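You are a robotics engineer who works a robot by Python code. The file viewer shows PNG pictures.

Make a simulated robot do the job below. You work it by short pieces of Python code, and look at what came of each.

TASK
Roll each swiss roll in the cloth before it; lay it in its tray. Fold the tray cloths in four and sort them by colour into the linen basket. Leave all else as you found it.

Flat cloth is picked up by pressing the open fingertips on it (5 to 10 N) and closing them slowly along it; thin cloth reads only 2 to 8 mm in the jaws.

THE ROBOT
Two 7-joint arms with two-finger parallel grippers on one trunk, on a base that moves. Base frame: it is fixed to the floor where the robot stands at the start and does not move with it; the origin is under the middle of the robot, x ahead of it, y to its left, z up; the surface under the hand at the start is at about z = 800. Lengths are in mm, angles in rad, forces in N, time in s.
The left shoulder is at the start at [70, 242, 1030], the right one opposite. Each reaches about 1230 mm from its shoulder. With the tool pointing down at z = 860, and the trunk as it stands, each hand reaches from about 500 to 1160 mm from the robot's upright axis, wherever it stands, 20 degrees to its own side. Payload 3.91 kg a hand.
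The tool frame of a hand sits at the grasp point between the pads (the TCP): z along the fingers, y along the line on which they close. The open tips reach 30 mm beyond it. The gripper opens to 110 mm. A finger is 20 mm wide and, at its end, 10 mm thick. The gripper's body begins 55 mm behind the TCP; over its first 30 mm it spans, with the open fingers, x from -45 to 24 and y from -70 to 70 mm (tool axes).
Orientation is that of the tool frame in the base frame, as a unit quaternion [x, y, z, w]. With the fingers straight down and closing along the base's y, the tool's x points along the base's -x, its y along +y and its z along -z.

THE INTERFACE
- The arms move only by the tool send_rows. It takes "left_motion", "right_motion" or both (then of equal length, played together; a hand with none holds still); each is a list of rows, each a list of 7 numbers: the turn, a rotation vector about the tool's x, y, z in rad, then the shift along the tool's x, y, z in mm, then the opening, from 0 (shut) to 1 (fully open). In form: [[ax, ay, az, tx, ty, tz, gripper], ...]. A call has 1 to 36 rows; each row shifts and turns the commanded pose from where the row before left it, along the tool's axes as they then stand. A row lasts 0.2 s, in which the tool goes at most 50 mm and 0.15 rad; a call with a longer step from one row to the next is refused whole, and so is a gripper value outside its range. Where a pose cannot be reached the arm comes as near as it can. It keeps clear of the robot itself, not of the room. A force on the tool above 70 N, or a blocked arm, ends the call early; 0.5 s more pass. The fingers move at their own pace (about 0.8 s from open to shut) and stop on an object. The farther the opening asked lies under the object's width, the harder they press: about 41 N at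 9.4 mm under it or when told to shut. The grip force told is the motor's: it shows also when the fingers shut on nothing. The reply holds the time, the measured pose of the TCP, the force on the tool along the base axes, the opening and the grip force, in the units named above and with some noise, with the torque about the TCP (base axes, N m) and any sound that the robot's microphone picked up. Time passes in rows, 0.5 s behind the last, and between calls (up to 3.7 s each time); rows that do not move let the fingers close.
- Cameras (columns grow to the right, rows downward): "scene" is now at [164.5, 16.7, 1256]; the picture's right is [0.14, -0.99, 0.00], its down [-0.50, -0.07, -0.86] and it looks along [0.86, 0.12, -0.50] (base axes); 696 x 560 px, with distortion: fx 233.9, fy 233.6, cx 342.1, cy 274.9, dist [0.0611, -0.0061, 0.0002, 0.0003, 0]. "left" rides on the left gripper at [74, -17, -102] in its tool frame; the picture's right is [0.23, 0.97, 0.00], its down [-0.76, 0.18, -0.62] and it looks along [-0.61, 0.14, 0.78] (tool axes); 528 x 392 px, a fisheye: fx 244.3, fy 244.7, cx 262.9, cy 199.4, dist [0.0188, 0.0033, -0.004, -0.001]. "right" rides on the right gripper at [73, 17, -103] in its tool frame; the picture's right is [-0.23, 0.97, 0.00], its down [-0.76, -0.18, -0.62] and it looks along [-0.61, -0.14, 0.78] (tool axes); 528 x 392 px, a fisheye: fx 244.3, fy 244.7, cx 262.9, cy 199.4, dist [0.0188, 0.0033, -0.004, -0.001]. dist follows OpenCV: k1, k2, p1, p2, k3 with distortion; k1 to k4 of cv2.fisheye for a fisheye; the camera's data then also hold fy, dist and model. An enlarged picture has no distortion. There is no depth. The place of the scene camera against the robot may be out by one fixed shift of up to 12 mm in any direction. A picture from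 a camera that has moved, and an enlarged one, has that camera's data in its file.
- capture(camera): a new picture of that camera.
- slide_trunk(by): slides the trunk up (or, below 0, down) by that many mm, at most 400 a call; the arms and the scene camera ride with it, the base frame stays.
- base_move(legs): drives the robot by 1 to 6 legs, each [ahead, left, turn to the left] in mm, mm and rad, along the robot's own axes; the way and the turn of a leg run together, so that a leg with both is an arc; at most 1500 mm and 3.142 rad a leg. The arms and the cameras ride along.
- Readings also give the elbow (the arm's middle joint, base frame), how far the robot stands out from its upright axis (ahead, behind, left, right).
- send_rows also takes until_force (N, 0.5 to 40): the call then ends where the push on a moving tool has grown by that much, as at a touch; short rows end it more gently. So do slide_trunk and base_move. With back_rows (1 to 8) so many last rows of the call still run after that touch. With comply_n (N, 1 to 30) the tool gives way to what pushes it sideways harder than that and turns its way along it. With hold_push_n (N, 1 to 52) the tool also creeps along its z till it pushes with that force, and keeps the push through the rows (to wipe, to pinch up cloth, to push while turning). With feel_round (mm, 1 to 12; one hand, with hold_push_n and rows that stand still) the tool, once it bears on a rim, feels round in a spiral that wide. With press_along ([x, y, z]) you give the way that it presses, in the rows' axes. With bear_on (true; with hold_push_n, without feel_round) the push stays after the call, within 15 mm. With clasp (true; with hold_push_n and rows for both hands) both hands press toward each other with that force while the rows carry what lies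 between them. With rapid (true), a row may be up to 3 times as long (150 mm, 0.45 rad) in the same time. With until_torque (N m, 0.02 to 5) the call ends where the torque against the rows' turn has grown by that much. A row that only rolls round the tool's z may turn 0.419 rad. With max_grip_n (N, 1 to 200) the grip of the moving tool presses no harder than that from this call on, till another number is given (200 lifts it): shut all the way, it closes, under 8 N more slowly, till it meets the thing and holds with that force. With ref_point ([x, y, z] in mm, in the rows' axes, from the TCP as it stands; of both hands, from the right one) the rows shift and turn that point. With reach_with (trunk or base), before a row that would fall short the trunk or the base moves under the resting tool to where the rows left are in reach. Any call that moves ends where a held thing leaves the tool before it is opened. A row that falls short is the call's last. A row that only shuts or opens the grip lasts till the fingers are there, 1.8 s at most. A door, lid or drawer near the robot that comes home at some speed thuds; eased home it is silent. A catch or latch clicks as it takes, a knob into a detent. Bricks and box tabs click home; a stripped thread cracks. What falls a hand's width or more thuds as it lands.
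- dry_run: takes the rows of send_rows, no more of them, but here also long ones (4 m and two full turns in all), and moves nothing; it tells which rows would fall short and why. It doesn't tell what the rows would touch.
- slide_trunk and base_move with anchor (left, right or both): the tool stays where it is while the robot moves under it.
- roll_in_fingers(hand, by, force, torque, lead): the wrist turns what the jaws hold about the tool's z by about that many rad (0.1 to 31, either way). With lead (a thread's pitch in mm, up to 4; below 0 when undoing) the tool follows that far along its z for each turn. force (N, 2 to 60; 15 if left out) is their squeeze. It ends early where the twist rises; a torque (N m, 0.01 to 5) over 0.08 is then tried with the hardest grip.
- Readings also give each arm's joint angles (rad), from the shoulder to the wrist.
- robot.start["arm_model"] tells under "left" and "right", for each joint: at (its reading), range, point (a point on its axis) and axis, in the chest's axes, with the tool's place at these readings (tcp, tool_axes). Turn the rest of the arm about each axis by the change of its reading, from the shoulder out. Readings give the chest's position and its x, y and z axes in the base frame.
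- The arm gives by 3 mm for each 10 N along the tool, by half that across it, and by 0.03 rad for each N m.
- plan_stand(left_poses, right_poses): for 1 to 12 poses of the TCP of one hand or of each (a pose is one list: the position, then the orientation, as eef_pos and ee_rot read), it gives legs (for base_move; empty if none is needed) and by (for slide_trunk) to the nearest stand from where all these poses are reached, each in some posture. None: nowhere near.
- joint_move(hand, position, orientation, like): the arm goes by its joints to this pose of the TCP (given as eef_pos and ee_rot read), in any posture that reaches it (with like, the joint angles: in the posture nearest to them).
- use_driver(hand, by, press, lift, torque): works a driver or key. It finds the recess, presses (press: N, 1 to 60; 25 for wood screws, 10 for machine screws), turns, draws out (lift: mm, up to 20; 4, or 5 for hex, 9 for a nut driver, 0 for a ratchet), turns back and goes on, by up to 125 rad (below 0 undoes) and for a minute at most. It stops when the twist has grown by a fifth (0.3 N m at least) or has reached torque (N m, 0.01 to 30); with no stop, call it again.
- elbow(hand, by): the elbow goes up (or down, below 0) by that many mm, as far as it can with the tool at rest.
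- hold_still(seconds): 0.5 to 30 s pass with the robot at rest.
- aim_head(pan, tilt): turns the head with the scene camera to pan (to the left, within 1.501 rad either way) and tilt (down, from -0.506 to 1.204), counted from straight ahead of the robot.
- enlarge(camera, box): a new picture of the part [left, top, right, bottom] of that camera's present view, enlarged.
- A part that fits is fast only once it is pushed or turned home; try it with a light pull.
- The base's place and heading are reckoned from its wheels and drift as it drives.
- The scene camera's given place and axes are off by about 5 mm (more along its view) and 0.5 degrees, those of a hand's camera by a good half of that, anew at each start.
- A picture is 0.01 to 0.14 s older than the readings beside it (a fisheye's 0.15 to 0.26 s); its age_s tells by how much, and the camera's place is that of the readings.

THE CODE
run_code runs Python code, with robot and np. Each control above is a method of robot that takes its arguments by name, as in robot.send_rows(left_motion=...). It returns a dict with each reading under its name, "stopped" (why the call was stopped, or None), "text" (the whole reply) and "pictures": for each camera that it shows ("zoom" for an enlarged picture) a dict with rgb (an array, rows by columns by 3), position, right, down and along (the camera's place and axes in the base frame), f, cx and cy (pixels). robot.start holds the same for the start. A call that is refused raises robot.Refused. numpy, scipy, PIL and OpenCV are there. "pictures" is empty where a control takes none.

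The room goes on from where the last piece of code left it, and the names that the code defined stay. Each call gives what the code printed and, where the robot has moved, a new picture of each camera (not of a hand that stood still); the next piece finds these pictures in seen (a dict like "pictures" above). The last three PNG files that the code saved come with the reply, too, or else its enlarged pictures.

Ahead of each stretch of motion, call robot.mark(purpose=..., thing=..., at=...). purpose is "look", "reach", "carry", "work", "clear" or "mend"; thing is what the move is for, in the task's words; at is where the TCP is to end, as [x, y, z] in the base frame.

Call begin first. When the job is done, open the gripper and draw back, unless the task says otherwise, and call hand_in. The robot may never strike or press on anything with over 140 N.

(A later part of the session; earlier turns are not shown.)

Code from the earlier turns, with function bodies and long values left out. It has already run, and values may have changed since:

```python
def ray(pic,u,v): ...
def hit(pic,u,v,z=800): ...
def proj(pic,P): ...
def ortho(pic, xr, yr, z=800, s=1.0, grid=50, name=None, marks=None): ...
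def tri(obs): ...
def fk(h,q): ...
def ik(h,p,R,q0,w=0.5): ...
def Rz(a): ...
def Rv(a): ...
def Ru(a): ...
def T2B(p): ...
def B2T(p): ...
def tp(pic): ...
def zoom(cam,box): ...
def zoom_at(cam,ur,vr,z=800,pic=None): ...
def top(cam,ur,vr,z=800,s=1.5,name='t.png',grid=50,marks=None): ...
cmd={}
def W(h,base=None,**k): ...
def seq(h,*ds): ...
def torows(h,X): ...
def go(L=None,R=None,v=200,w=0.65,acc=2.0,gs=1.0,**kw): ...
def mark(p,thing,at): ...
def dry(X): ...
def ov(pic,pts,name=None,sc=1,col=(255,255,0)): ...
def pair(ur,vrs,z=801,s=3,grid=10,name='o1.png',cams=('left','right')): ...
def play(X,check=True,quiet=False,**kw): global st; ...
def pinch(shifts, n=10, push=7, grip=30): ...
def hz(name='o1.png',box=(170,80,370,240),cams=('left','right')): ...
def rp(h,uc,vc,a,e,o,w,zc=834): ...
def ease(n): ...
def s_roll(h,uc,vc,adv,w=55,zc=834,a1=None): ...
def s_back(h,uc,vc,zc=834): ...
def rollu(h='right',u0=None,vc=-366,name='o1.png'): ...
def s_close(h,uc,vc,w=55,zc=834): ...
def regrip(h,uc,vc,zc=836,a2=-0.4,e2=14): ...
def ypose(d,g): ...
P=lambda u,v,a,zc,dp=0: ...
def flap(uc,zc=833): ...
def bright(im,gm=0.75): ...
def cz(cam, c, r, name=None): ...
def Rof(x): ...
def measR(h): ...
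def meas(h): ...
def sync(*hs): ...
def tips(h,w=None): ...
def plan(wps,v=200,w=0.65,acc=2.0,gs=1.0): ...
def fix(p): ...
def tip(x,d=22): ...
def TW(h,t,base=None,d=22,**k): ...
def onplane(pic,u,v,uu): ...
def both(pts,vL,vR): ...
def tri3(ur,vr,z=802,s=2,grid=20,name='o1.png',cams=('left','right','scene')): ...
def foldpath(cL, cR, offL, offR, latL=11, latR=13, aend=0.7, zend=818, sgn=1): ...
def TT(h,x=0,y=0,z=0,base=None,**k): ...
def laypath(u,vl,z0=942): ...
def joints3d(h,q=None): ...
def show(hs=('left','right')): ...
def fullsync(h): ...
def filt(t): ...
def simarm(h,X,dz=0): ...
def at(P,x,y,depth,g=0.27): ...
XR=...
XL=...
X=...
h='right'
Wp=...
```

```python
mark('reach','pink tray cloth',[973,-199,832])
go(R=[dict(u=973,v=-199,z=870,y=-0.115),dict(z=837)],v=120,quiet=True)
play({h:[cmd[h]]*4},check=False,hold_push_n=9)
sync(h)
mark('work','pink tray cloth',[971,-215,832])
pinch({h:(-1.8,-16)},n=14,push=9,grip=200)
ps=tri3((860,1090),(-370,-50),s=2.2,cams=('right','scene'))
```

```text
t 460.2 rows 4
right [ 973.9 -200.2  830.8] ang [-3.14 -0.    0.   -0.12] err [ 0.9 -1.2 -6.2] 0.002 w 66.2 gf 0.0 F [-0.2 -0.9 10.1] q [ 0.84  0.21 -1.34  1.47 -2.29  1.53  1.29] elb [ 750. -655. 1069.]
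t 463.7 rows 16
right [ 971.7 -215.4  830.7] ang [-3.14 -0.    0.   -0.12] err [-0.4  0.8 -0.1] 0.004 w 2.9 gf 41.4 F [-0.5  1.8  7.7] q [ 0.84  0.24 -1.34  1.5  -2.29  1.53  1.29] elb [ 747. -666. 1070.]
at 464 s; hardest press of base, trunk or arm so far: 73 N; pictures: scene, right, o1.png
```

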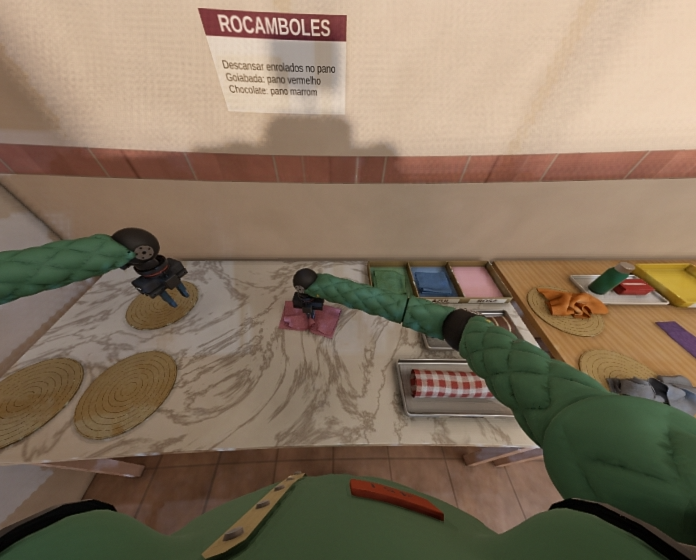

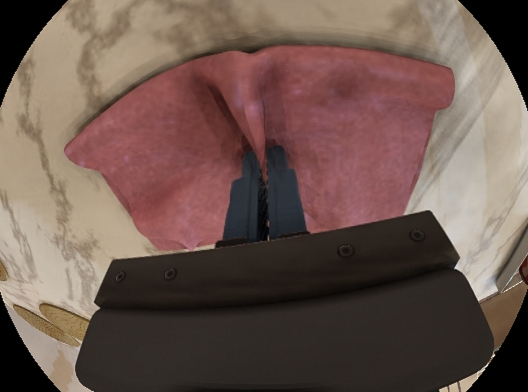

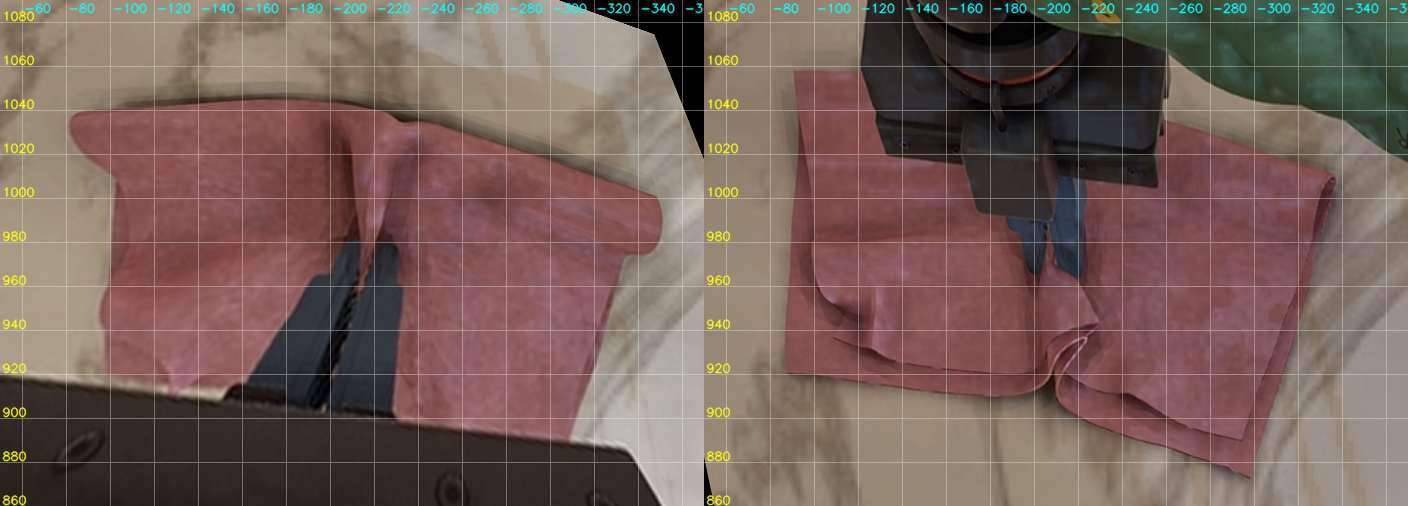

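```python
sync(h)
mark('carry','pink tray cloth',[1154,-1004,848])
Wp=[W(h,dz=75),W(h,dz=160,du=10,dv=-20),TW(h,[1100,-500,1065],y=-0.03,b=0.05),TW(h,[1154,-770,1095],y=0,b=0.12)]
X=plan({h:Wp},v=170,acc=3)
print(simarm(h,X[h])[::5,:3].round())
play(X)
zs=cz('scene',[1154,-780,1030],120,'o2.png')
br=zoom_at('right',(1020,1270),(-1060,-820),845);ortho(br,(1000,1290),(-1080,-800),845,2,20,'o1.png');
```

```text
[[ 749. -666. 1074.]
 [ 780. -689. 1121.]
 [ 778. -779. 1173.]
 [ 747. -865. 1211.]
 [ 705. -931. 1243.]
 [ 679. -963. 1261.]]
t 469.8 rows 26
right [1150.4 -775.6 1114.7] ang [-3.14 -0.    0.12 -0.  ] err [-3.6 -3.  -2.1] 0.013 w 2.9 gf 41.1 F [ 0.   0.  -0.4] q [ 1.06  0.88 -0.99  1.44 -1.81  1.64  0.45] elb [ 675. -973. 1260.]
at 470 s; hardest press of base, trunk or arm so far: 73 N; pictures: scene, right, o2.png, o1.png
```

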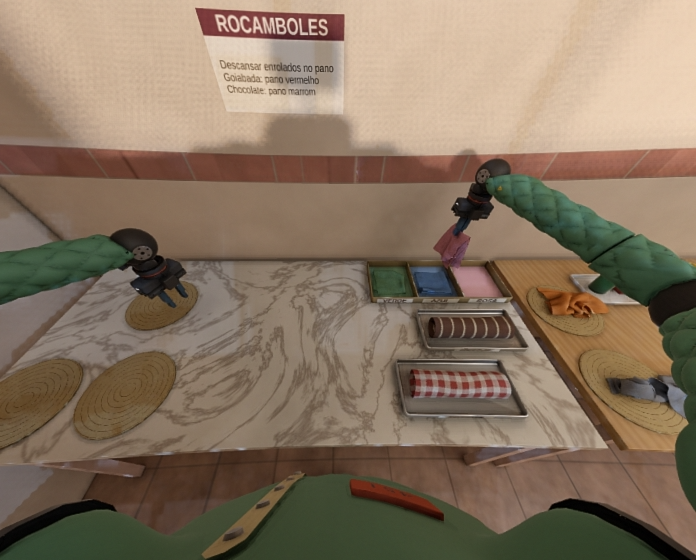

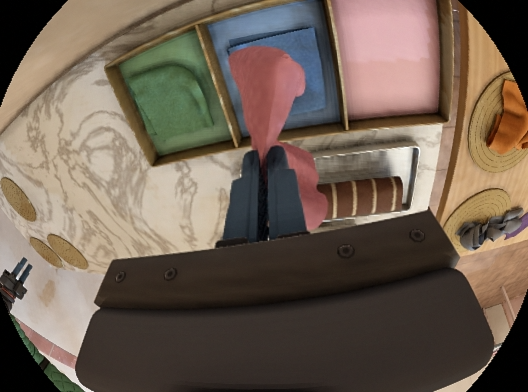

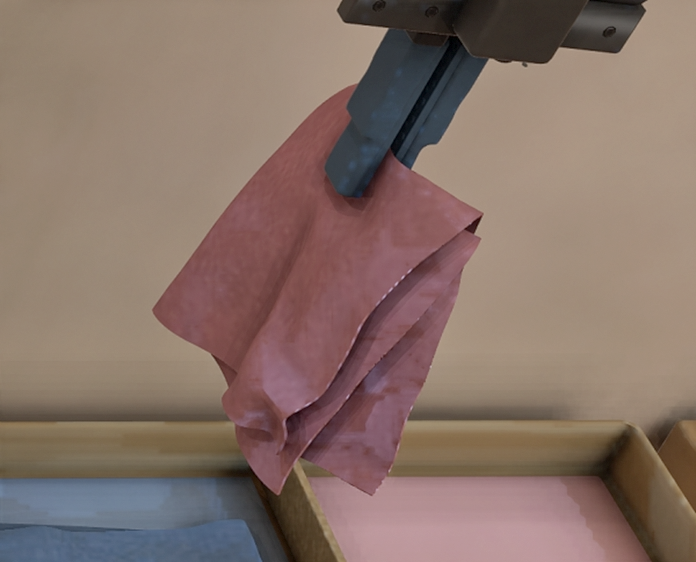

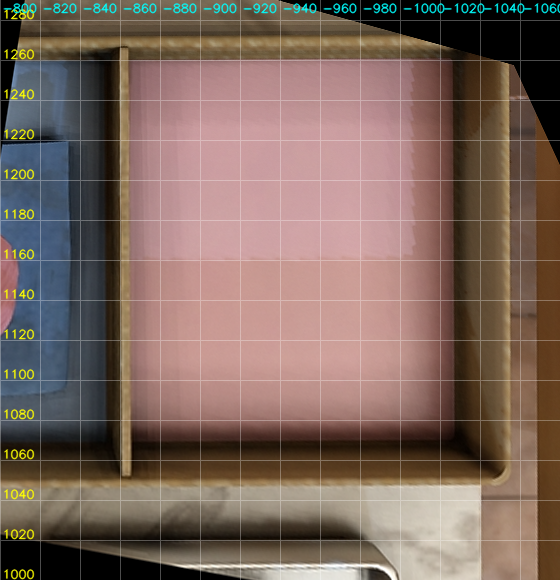

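```python
st=robot.slide_trunk(by=-120);print(filt(st['text']));sync();show()
br=zoom_at('right',(1020,1270),(-1060,-820),845);ortho(br,(1000,1290),(-1080,-800),845,2,20,'o1.png')
Wp=[TW(h,[1155,v_-191,z_],b=b_) for v_,z_,b_ in ((-640,952,0.18),(-672,940,0.25),(-715,901,0.35),(-760,864,0.45),(-805,826,0.5))]
X=plan({h:Wp},v=90);print(simarm(h,X[h])[::4].round());print(dry(X))
```

```text
[]
left [897.2 170.5 919.3] ang [-2.  0.  0.  0.] err [0. 0. 0.] 0.007 w 30.8 gf 0.0 F [ 0.3 -0.5  0.3] q [ 1.01  1.37 -1.32  2.    1.34 -1.35 -1.34] elb [ 484.  437. 1231.]
right [1149.7 -775.   995.3] ang [-3.14 -0.    0.12 -0.  ] err [0. 0. 0.] 0.013 w 2.9 gf 40.6 F [-0.2 -0.9 -0.2] q [ 1.06  0.88 -0.97  1.43 -1.81  1.65  0.44] elb [ 672. -967. 1140.]
[[ 676. -971. 1139.  106.   88.  -97.  142. -181.  165.   43.    0.]
 [ 661. -982. 1136.  103.   91.  -94.  132. -175.  161.   29.    0.]
 [ 649. -985. 1125.   98.   92.  -90.  117. -165.  156.   12.    0.]
 [ 654. -976. 1110.   95.   89.  -86.   97. -156.  155.   -7.    0.]
 [ 675. -955. 1104.   97.   83.  -85.   74. -153.  156.  -25.    0.]]
every row is in reach
at 473 s; hardest press of base, trunk or arm so far: 73 N; pictures: scene, right, left, o1.png
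```

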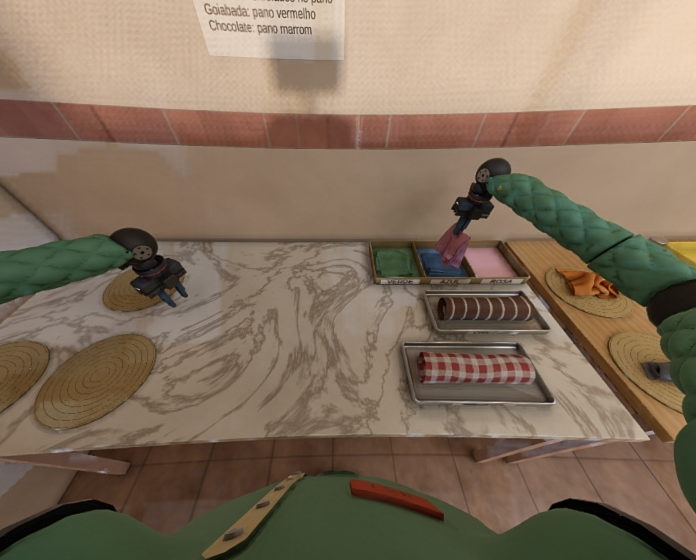

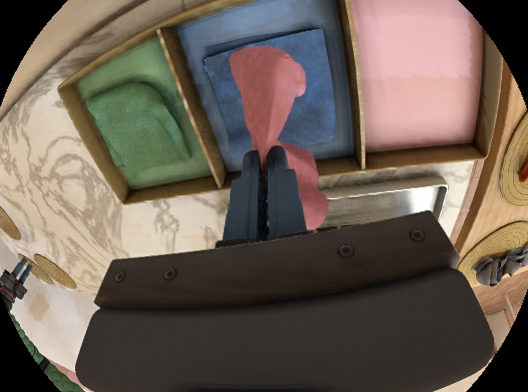

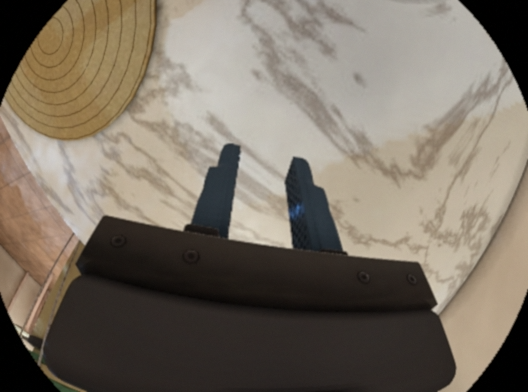

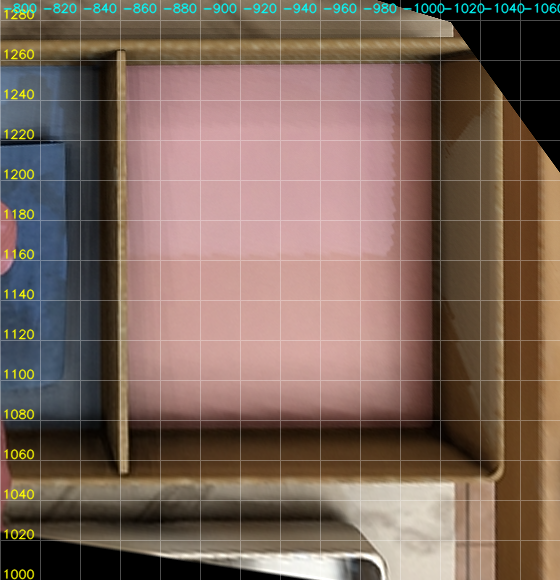

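```python
Wp=[TW(h,[1155,v_-193,z_],b=b_) for v_,z_,b_ in ((-640,952,0.18),(-672,940,0.25),(-715,901,0.35),(-760,864,0.45),(-806,826,0.5))]
play(plan({h:Wp},v=90))
zs=cz('scene',[1149,-945,830],140,'o2.png')
pr=zoom_at('right',(1040,1260),(-1050,-850),812);ortho(pr,(1030,1270),(-1070,-830),812,3,20,'o1.png');
```

```text
t 477.3 rows 18
right [ 1155.7 -1010.3   846.3] ang [-3.14 -0.    0.5  -0.  ] err [ 0.7 -0.7  1. ] 0.004 w 2.9 gf 41.1 F [0.2 0.1 0.3] q [ 0.97  0.83 -0.85  0.72 -1.53  1.55 -0.27] elb [ 678. -955. 1102.]
at 477 s; hardest press of base, trunk or arm so far: 73 N; pictures: scene, right, o2.png, o1.png
```

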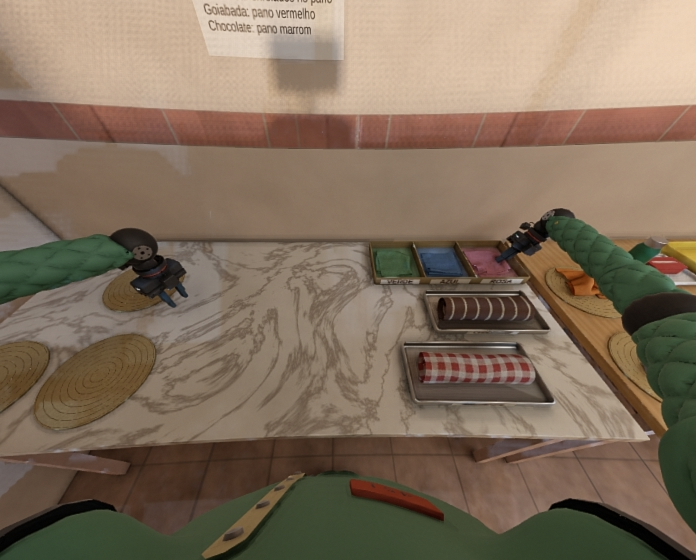

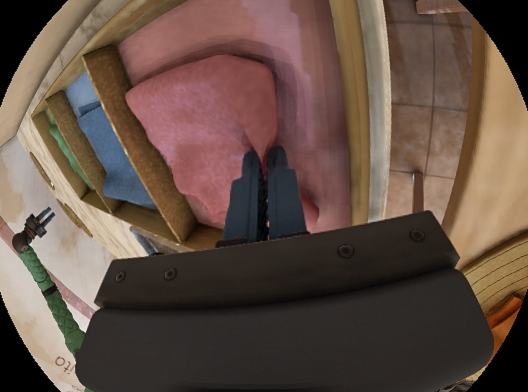

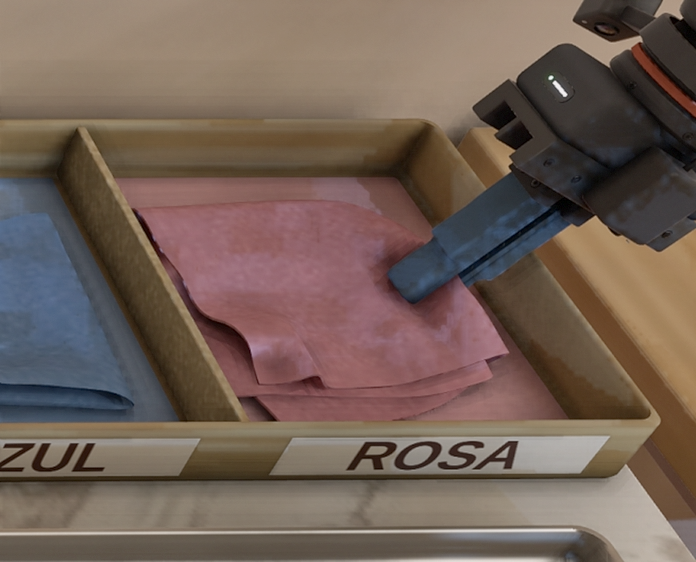

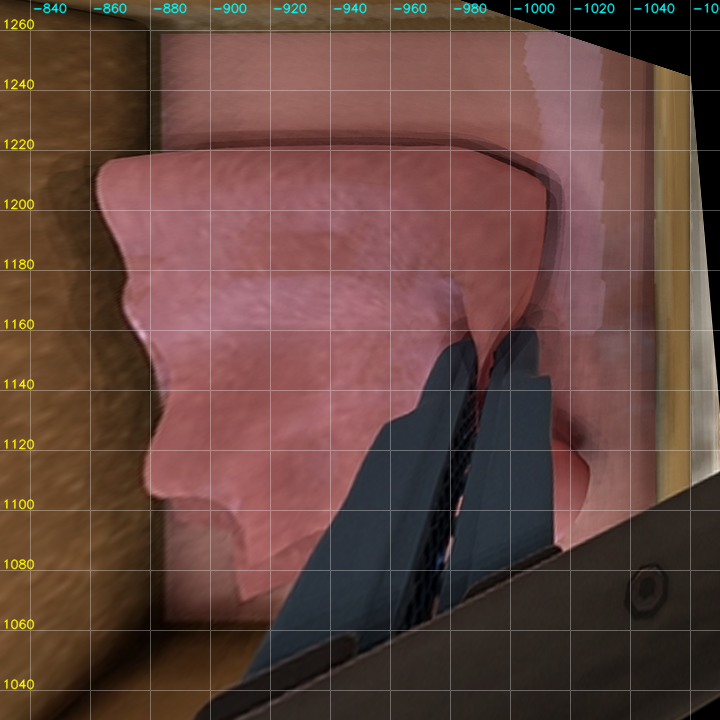

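```python
sync('right'); h='right'; b0=W(h,dv=-8,dz=-1)
X=[W(h,dv=-4),b0]+[TT(h,y=y,z=z,base=b0,g=g) for y,z,g in ((-2,0,.14),(-6,0,.2),(-9,0,.2),(-9,-3,.2),(-10,-10,.2),(-11,-22,.2),(-12,-40,.2),(-16,-62,.2),(-22,-85,.2),(-28,-105,.2),(-32,-115,.2))]
print(np.round(cmd['right'],2), np.round(cmd['left'],2))
print(np.round(np.array(X),2))
print(np.round(simarm(h,X),1))
dry({h:X})
```

```text
[ 1155.7 -1010.3   846.3    -3.1    -0.      0.5     0.     -0. ] [897.2 170.5 919.3  -2.    0.    0.    0.3   0. ]
[[ 1155.7 -1014.3   846.3    -3.1    -0.      0.5     0.     -0. ]
 [ 1155.7 -1018.3   845.3    -3.1    -0.      0.5     0.     -0. ]
 [ 1155.7 -1016.5   846.3    -3.1    -0.      0.5     0.1    -0. ]
 [ 1155.7 -1013.    848.2    -3.1    -0.      0.5     0.2    -0. ]
 [ 1155.7 -1010.4   849.6    -3.1    -0.      0.5     0.2    -0. ]
 [ 1155.7 -1011.8   852.2    -3.1    -0.      0.5     0.2    -0. ]
 [ 1155.7 -1014.3   858.9    -3.1    -0.      0.5     0.2    -0. ]
 [ 1155.7 -1019.2   869.9    -3.1    -0.      0.5     0.2    -0. ]
 [ 1155.7 -1026.9   886.2    -3.1    -0.      0.5     0.2    -0. ]
 [ 1155.7 -1034.    907.4    -3.1    -0.      0.5     0.2    -0. ]
 [ 1155.7 -1039.7   930.4    -3.1    -0.      0.5     0.2    -0. ]
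 [ 1155.7 -1044.1   950.9    -3.1    -0.      0.5     0.2    -0. ]
 [ 1155.7 -1045.3   961.6    -3.1    -0.      0.5     0.2    -0. ]]
[[ 680.9 -951.7 1105.6   98.2   82.2  -85.9   69.6 -153.1  156.5  -28.2    0. ]
 [ 683.  -950.2 1106.4   98.7   81.8  -86.    67.9 -153.2  156.7  -29.4    0. ]
 [ 681.9 -951.1 1106.2   98.5   82.   -86.    68.7 -153.1  156.6  -28.8    0. ]
 [ 679.8 -952.7 1105.8   98.2   82.5  -85.9   70.4 -153.   156.5  -27.6    0. ]
 [ 678.3 -953.8 1105.6   97.9   82.8  -85.8   71.7 -152.8  156.4  -26.7    0. ]
 [ 678.4 -954.5 1106.8   98.1   82.9  -85.8   71.6 -152.8  156.8  -26.8    0. ]
 [ 677.9 -956.2 1109.6   98.7   83.4  -85.7   72.  -152.8  157.5  -26.5    0. ]
 [ 677.7 -958.9 1114.5   99.7   84.1  -85.7   72.2 -152.8  158.8  -26.3    0. ]
 [ 677.9 -962.3 1122.1  101.4   84.9  -85.6   72.1 -152.9  160.7  -26.2    0. ]
 [ 677.3 -966.8 1131.2  103.4   86.1  -85.5   72.8 -152.9  163.1  -25.5    0. ]
 [ 676.4 -971.5 1140.7  105.5   87.4  -85.3   73.8 -152.9  165.6  -24.4    0. ]
 [ 675.9 -975.2 1149.   107.4   88.4  -85.2   74.7 -152.9  167.8  -23.3    0. ]
 [ 675.3 -977.1 1153.1  108.4   88.9  -85.1   75.4 -152.8  168.9  -22.6    0. ]]
Traceback (most recent call last):
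  File "code124", line 6, in <module>
    dry({h:X})
    ~~~^^^^^^^
  File "code10", line 4, in dry
    return robot.dry_run(**{h+'_motion':torows(h,X[h][idx]) for h in X})['text']
                                                 ~~~~^^^^^
TypeError: only integer scalar arrays can be converted to a scalar index
at 477 s; hardest press of base, trunk or arm so far: 73 N; pictures: none, as the robot has not moved
```

```python
X=np.array(X)
mark('clear','pink tray cloth',[1155,-1045,960])
r=play({h:X})
show()
```

```text
t 480.4 rows 13
right [ 1153.8 -1046.1   961.4] ang [-3.14 -0.    0.5  -0.  ] err [-2.  -0.7 -0.2] 0.004 w 22.0 gf 0.1 F [ 0.5  0.7 -0.1] q [ 1.08  0.9  -0.86  0.77 -1.52  1.68 -0.22] elb [ 671. -982. 1155.]
left [898.1 168.6 918.1] ang [-2.  0.  0.  0.] err [ 0.8 -1.9 -1.2] 0.007 w 30.8 gf 0.1 F [-0.8  0.3 -0.8] q [ 1.01  1.37 -1.32  2.    1.34 -1.35 -1.34] elb [ 482.  436. 1230.]
right [ 1153.8 -1046.1   961.4] ang [-3.14 -0.    0.5  -0.  ] err [-2.  -0.7 -0.2] 0.004 w 22.0 gf 0.1 F [ 0.5  0.7 -0.1] q [ 1.08  0.9  -0.86  0.77 -1.52  1.68 -0.22] elb [ 671. -982. 1155.]
at 480 s; hardest press of base, trunk or arm so far: 73 N; pictures: scene, right
```

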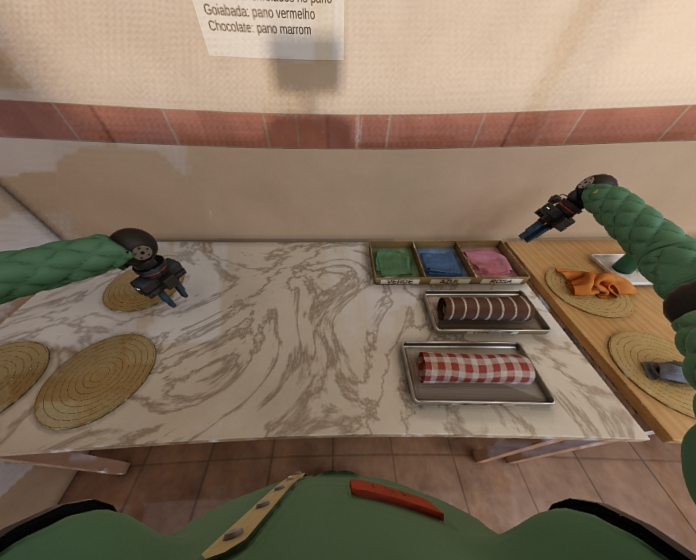

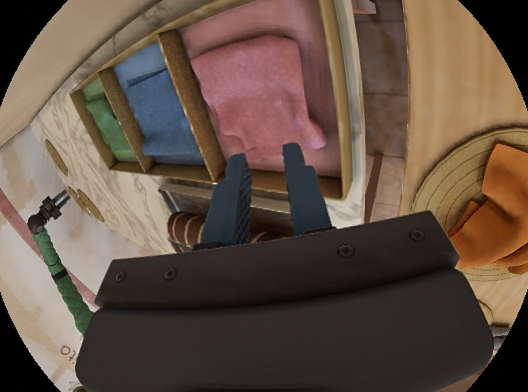

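```python
import inspect
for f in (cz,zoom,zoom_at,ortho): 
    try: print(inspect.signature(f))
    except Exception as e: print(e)
from PIL import Image
p=robot.enlarge(camera='right',box=[160,10,360,190])['pictures']['zoom']
Image.fromarray(p['rgb']).save('r1.png')
p2=robot.enlarge(camera='scene',box=[440,230,540,300])['pictures']['zoom']
Image.fromarray(p2['rgb']).save('s1.png')
p3=robot.enlarge(camera='scene',box=[360,225,570,420])['pictures']['zoom']
Image.fromarray(p3['rgb']).save('s2.png')
```

```text
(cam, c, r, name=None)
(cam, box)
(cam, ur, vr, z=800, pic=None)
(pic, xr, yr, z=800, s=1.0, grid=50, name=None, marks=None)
at 480 s; hardest press of base, trunk or arm so far: 73 N; pictures: r1.png, s1.png, s2.png
```

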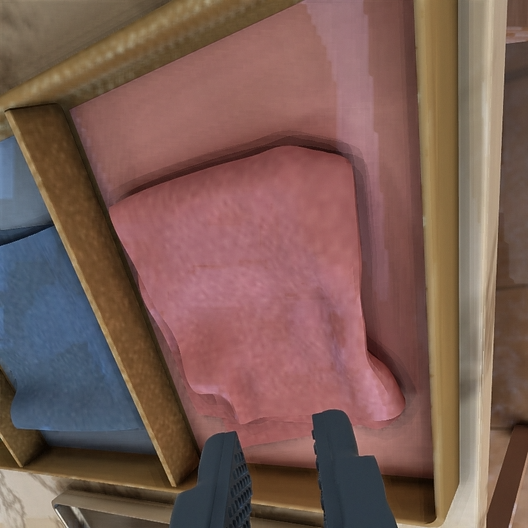

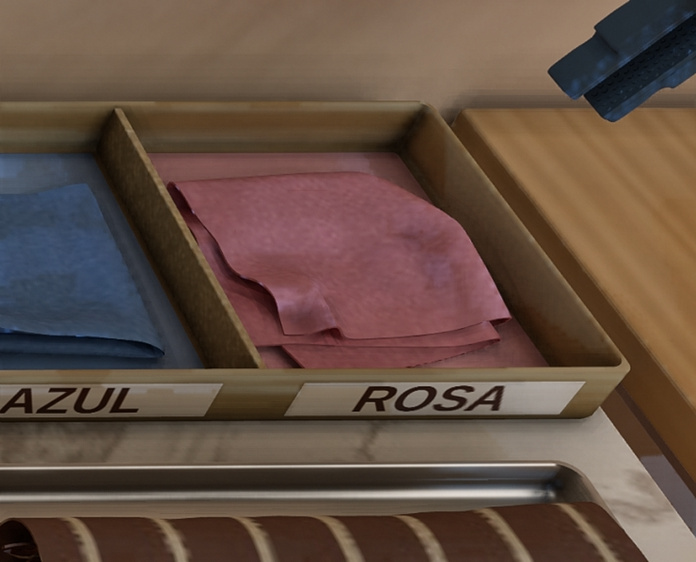

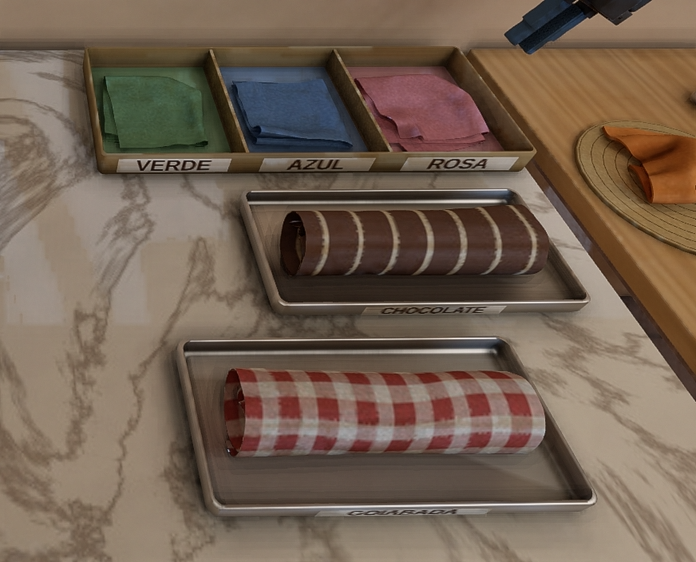

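```python
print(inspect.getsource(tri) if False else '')
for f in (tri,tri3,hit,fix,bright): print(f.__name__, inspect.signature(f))
ps=robot.enlarge(camera='scene',box=[455,240,525,290])['pictures']['zoom']
pr=robot.enlarge(camera='right',box=[180,25,340,170])['pictures']['zoom']
Image.fromarray(ps['rgb']).save('s1.png')
ortho(fix(ps),(1020,1280),(-1070,-820),z=812,s=3,grid=20,name='o1.png')
ortho(pr,(1020,1280),(-1070,-820),z=812,s=3,grid=20,name='o2.png')
```

```text
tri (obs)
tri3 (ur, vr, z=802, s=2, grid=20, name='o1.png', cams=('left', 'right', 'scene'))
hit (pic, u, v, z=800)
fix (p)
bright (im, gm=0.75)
at 480 s; hardest press of base, trunk or arm so far: 73 N; pictures: s1.png, o1.png, o2.png
```

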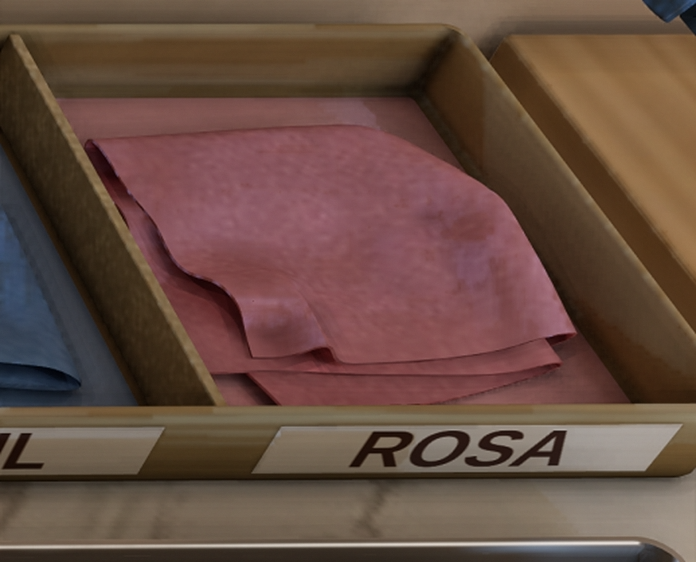

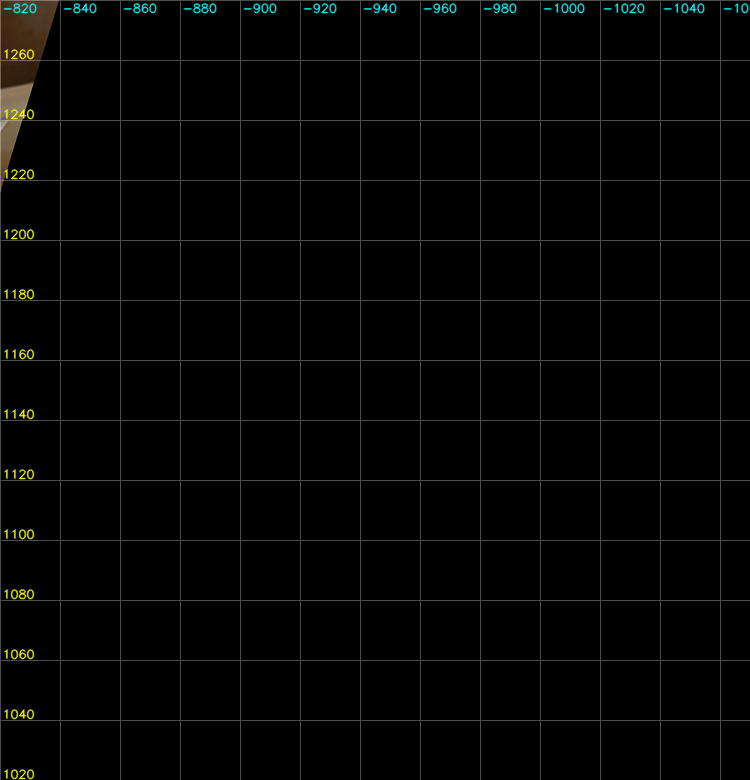

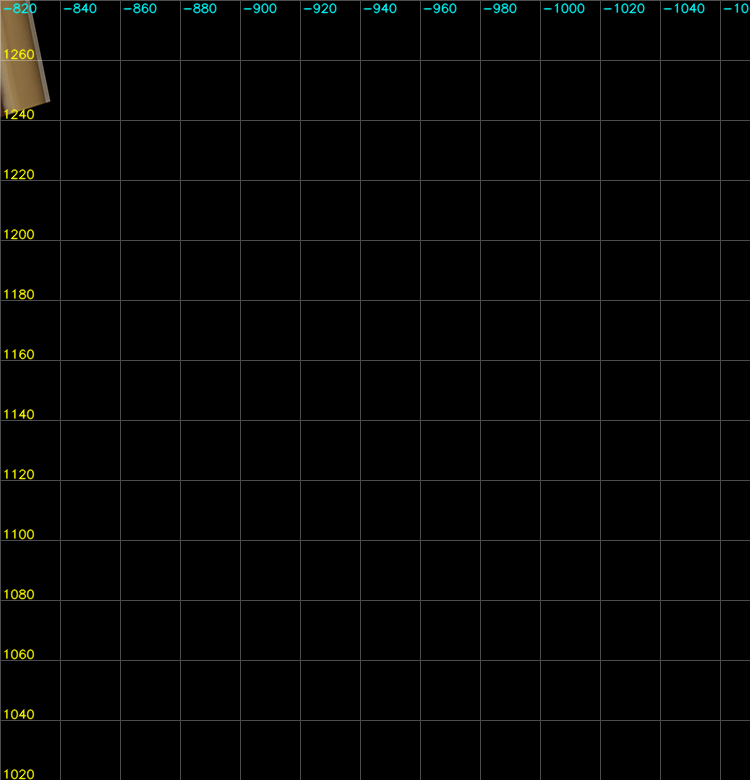

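```python
ps=zoom('scene',[455,240,525,290]); pr=zoom('right',[180,25,340,170])
print(type(ps), ps.keys() if hasattr(ps,'keys') else '', ps['position'], pr['position'])
print(fix(ps)['position'])
ortho(fix(ps),(1020,1280),(-1070,-820),z=812,s=3,grid=20,name='o1.png')
ortho(pr,(1020,1280),(-1070,-820),z=812,s=3,grid=20,name='o2.png')
```

```text
<class 'dict'> dict_keys(['position', 'right', 'down', 'along', 'f', 'cx', 'cy', 'age_s', 'rgb']) [ 432.1 -329.4 1499.9] [ 1227.2 -1109.7  1043.2]
[ 427.1 -337.4 1499.9]
at 480 s; hardest press of base, trunk or arm so far: 73 N; pictures: o1.png, o2.png
```

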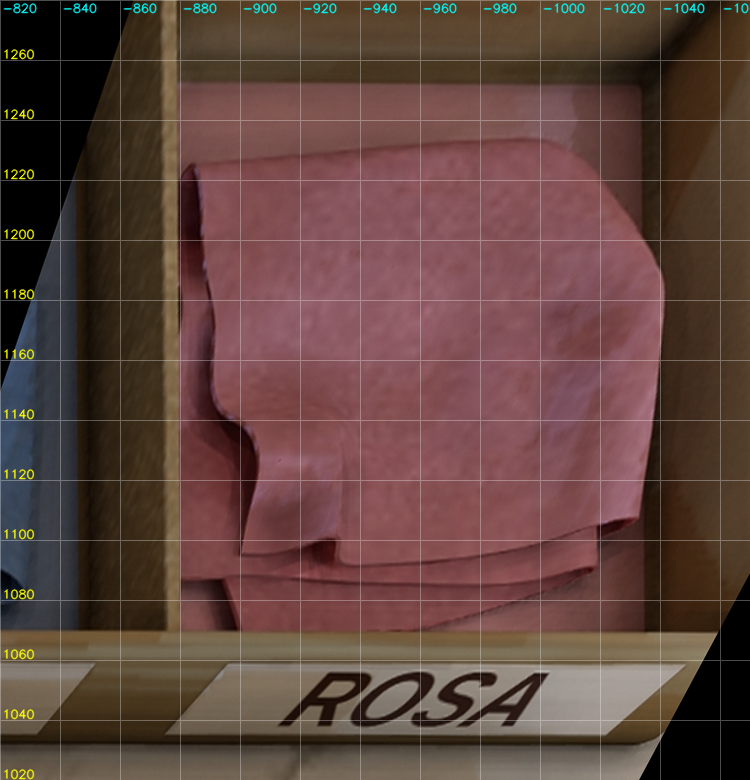

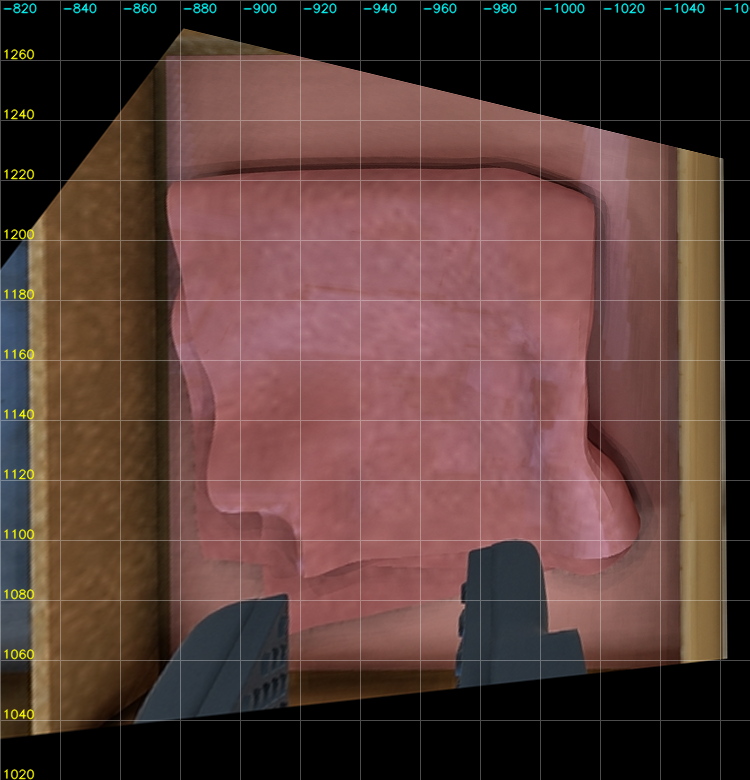

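```python
sync('right','left')
R=W('right',du=-90,dv=-10,dz=70,b=0.3,g=1.0); L=W('left',du=-30,dz=70,g=1.0)
Xf=plan({'right':[R],'left':[L]},v=150)
for h in Xf:
    print(h,len(Xf[h])); print(np.round(simarm(h,Xf[h]),0))
print(dry(Xf))
```

```text
right 6
[[  664.  -987.  1155.   107.    92.   -86.    80.  -152.   168.   -21.     0.]
 [  640. -1005.  1158.   105.    97.   -86.    90.  -152.   168.   -16.     0.]
 [  612. -1025.  1166.   102.   104.   -86.   102.  -152.   167.   -10.     0.]
 [  585. -1042.  1176.   101.   110.   -86.   113.  -153.   167.    -5.     0.]
 [  567. -1054.  1185.   100.   114.   -86.   120.  -154.   166.    -2.     0.]
 [  561. -1057.  1188.    99.   115.   -86.   122.  -154.   166.    -1.     0.]]
left 6
[[ 484.  435. 1237.  101.  137. -131.  200.  135. -135. -135.    0.]
 [ 477.  437. 1242.  102.  139. -131.  202.  136. -137. -135.    0.]
 [ 469.  440. 1250.  104.  141. -129.  205.  138. -139. -134.    0.]
 [ 461.  442. 1257.  105.  143. -128.  208.  140. -141. -134.    0.]
 [ 455.  444. 1262.  106.  144. -127.  209.  141. -142. -134.    0.]
 [ 453.  444. 1264.  106.  145. -127.  210.  142. -143. -134.    0.]]
every row is in reach
at 480 s; hardest press of base, trunk or arm so far: 73 N; pictures: scene
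```

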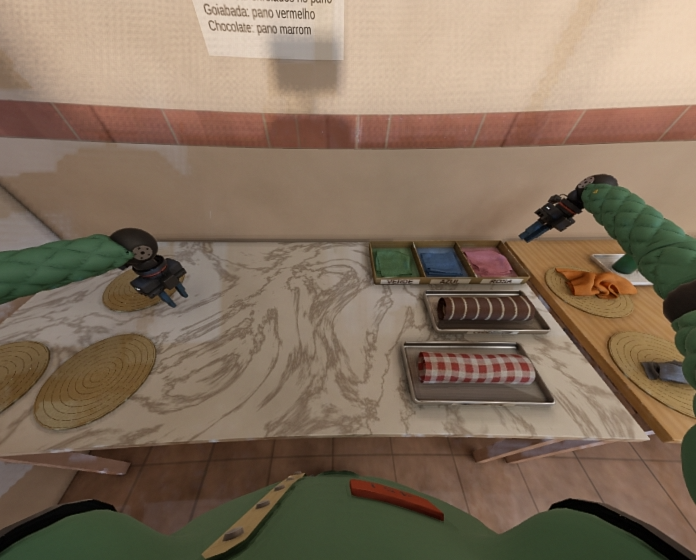

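```python
mark('clear','linen basket and trays',list(R[:3]))
r=play(Xf)
p=zoom('scene',[360,225,570,420]); Image.fromarray(p['rgb']).save('s2.png')
p=zoom('scene',[365,225,535,300]); Image.fromarray(p['rgb']).save('s1.png')
cz('right',[1150,-950,812],150,'r1.png')
```

```text
t 482.8 rows 6
right [ 1065.1 -1055.4  1030.4] ang [-3.14 -0.    0.3  -0.  ] err [ 1.3  0.7 -1. ] 0.008 w 110.2 gf 0.0 F [-1.2  0.2  0.1] q [ 0.99  1.15 -0.86  1.22 -1.54  1.66 -0.01] elb [  559. -1056.  1188.]
left [868.8 169.  988.9] ang [-2.  0.  0.  0.] err [0.7 0.4 0.8] 0.005 w 110.2 gf 0.2 F [0.3 0.1 0.1] q [ 1.05  1.45 -1.26  2.1   1.41 -1.42 -1.33] elb [ 450.  446. 1261.]
at 483 s; hardest press of base, trunk or arm so far: 73 N; pictures: scene, right, left, s2.png, s1.png, r1.png
```

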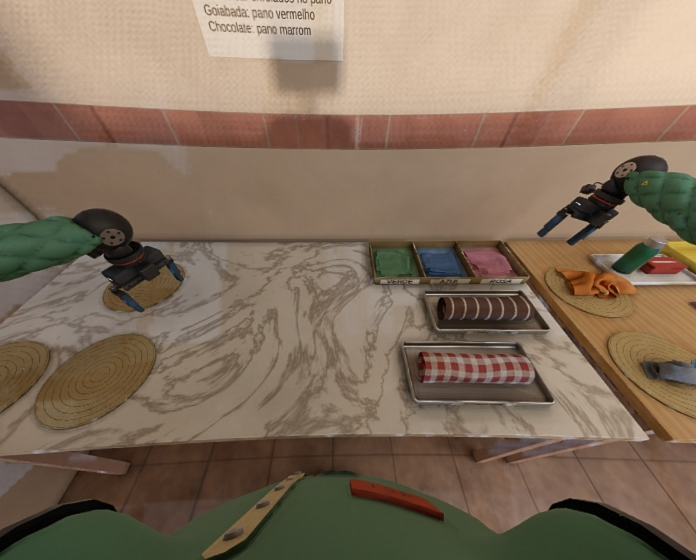

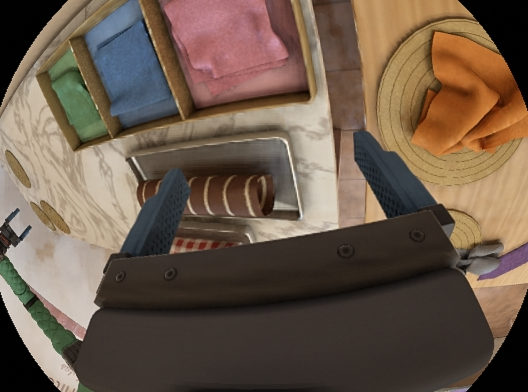

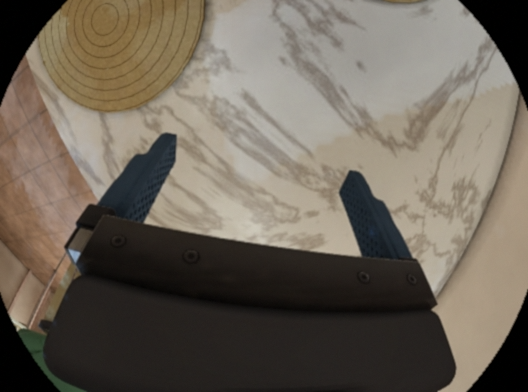

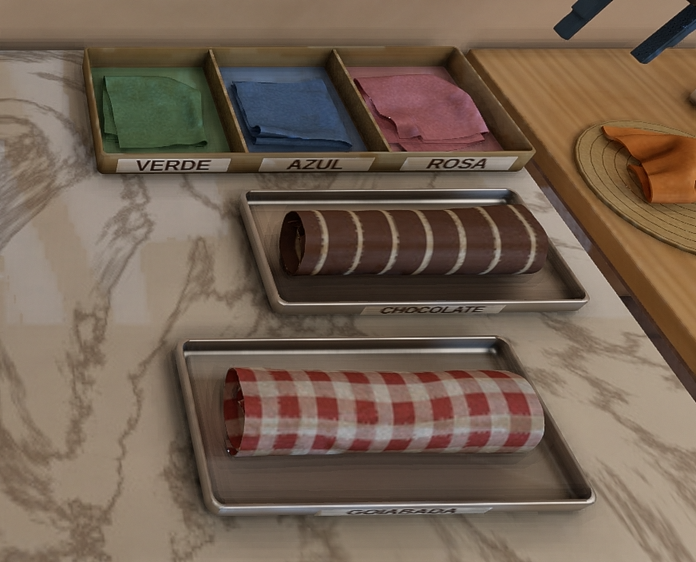

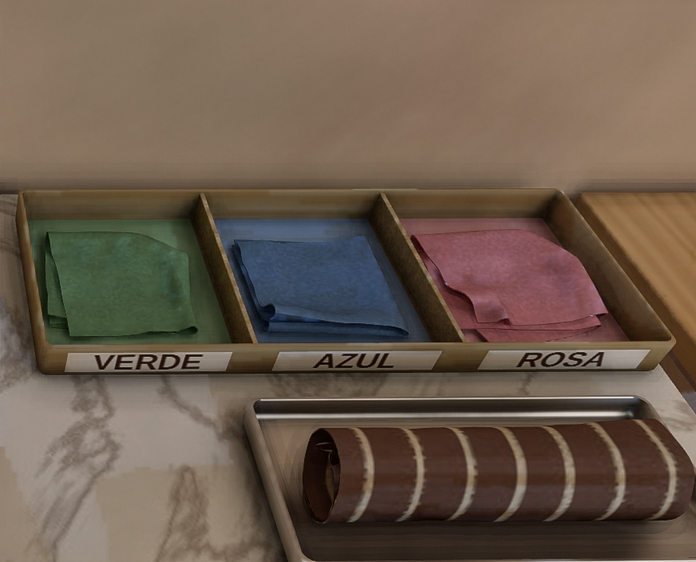

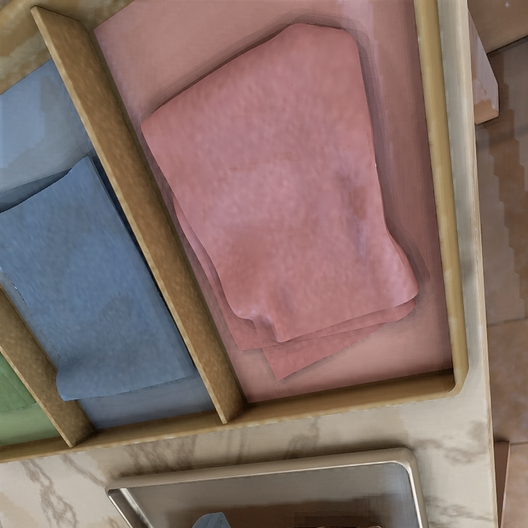

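Request:
hand_in()

```text
Handed in.
```

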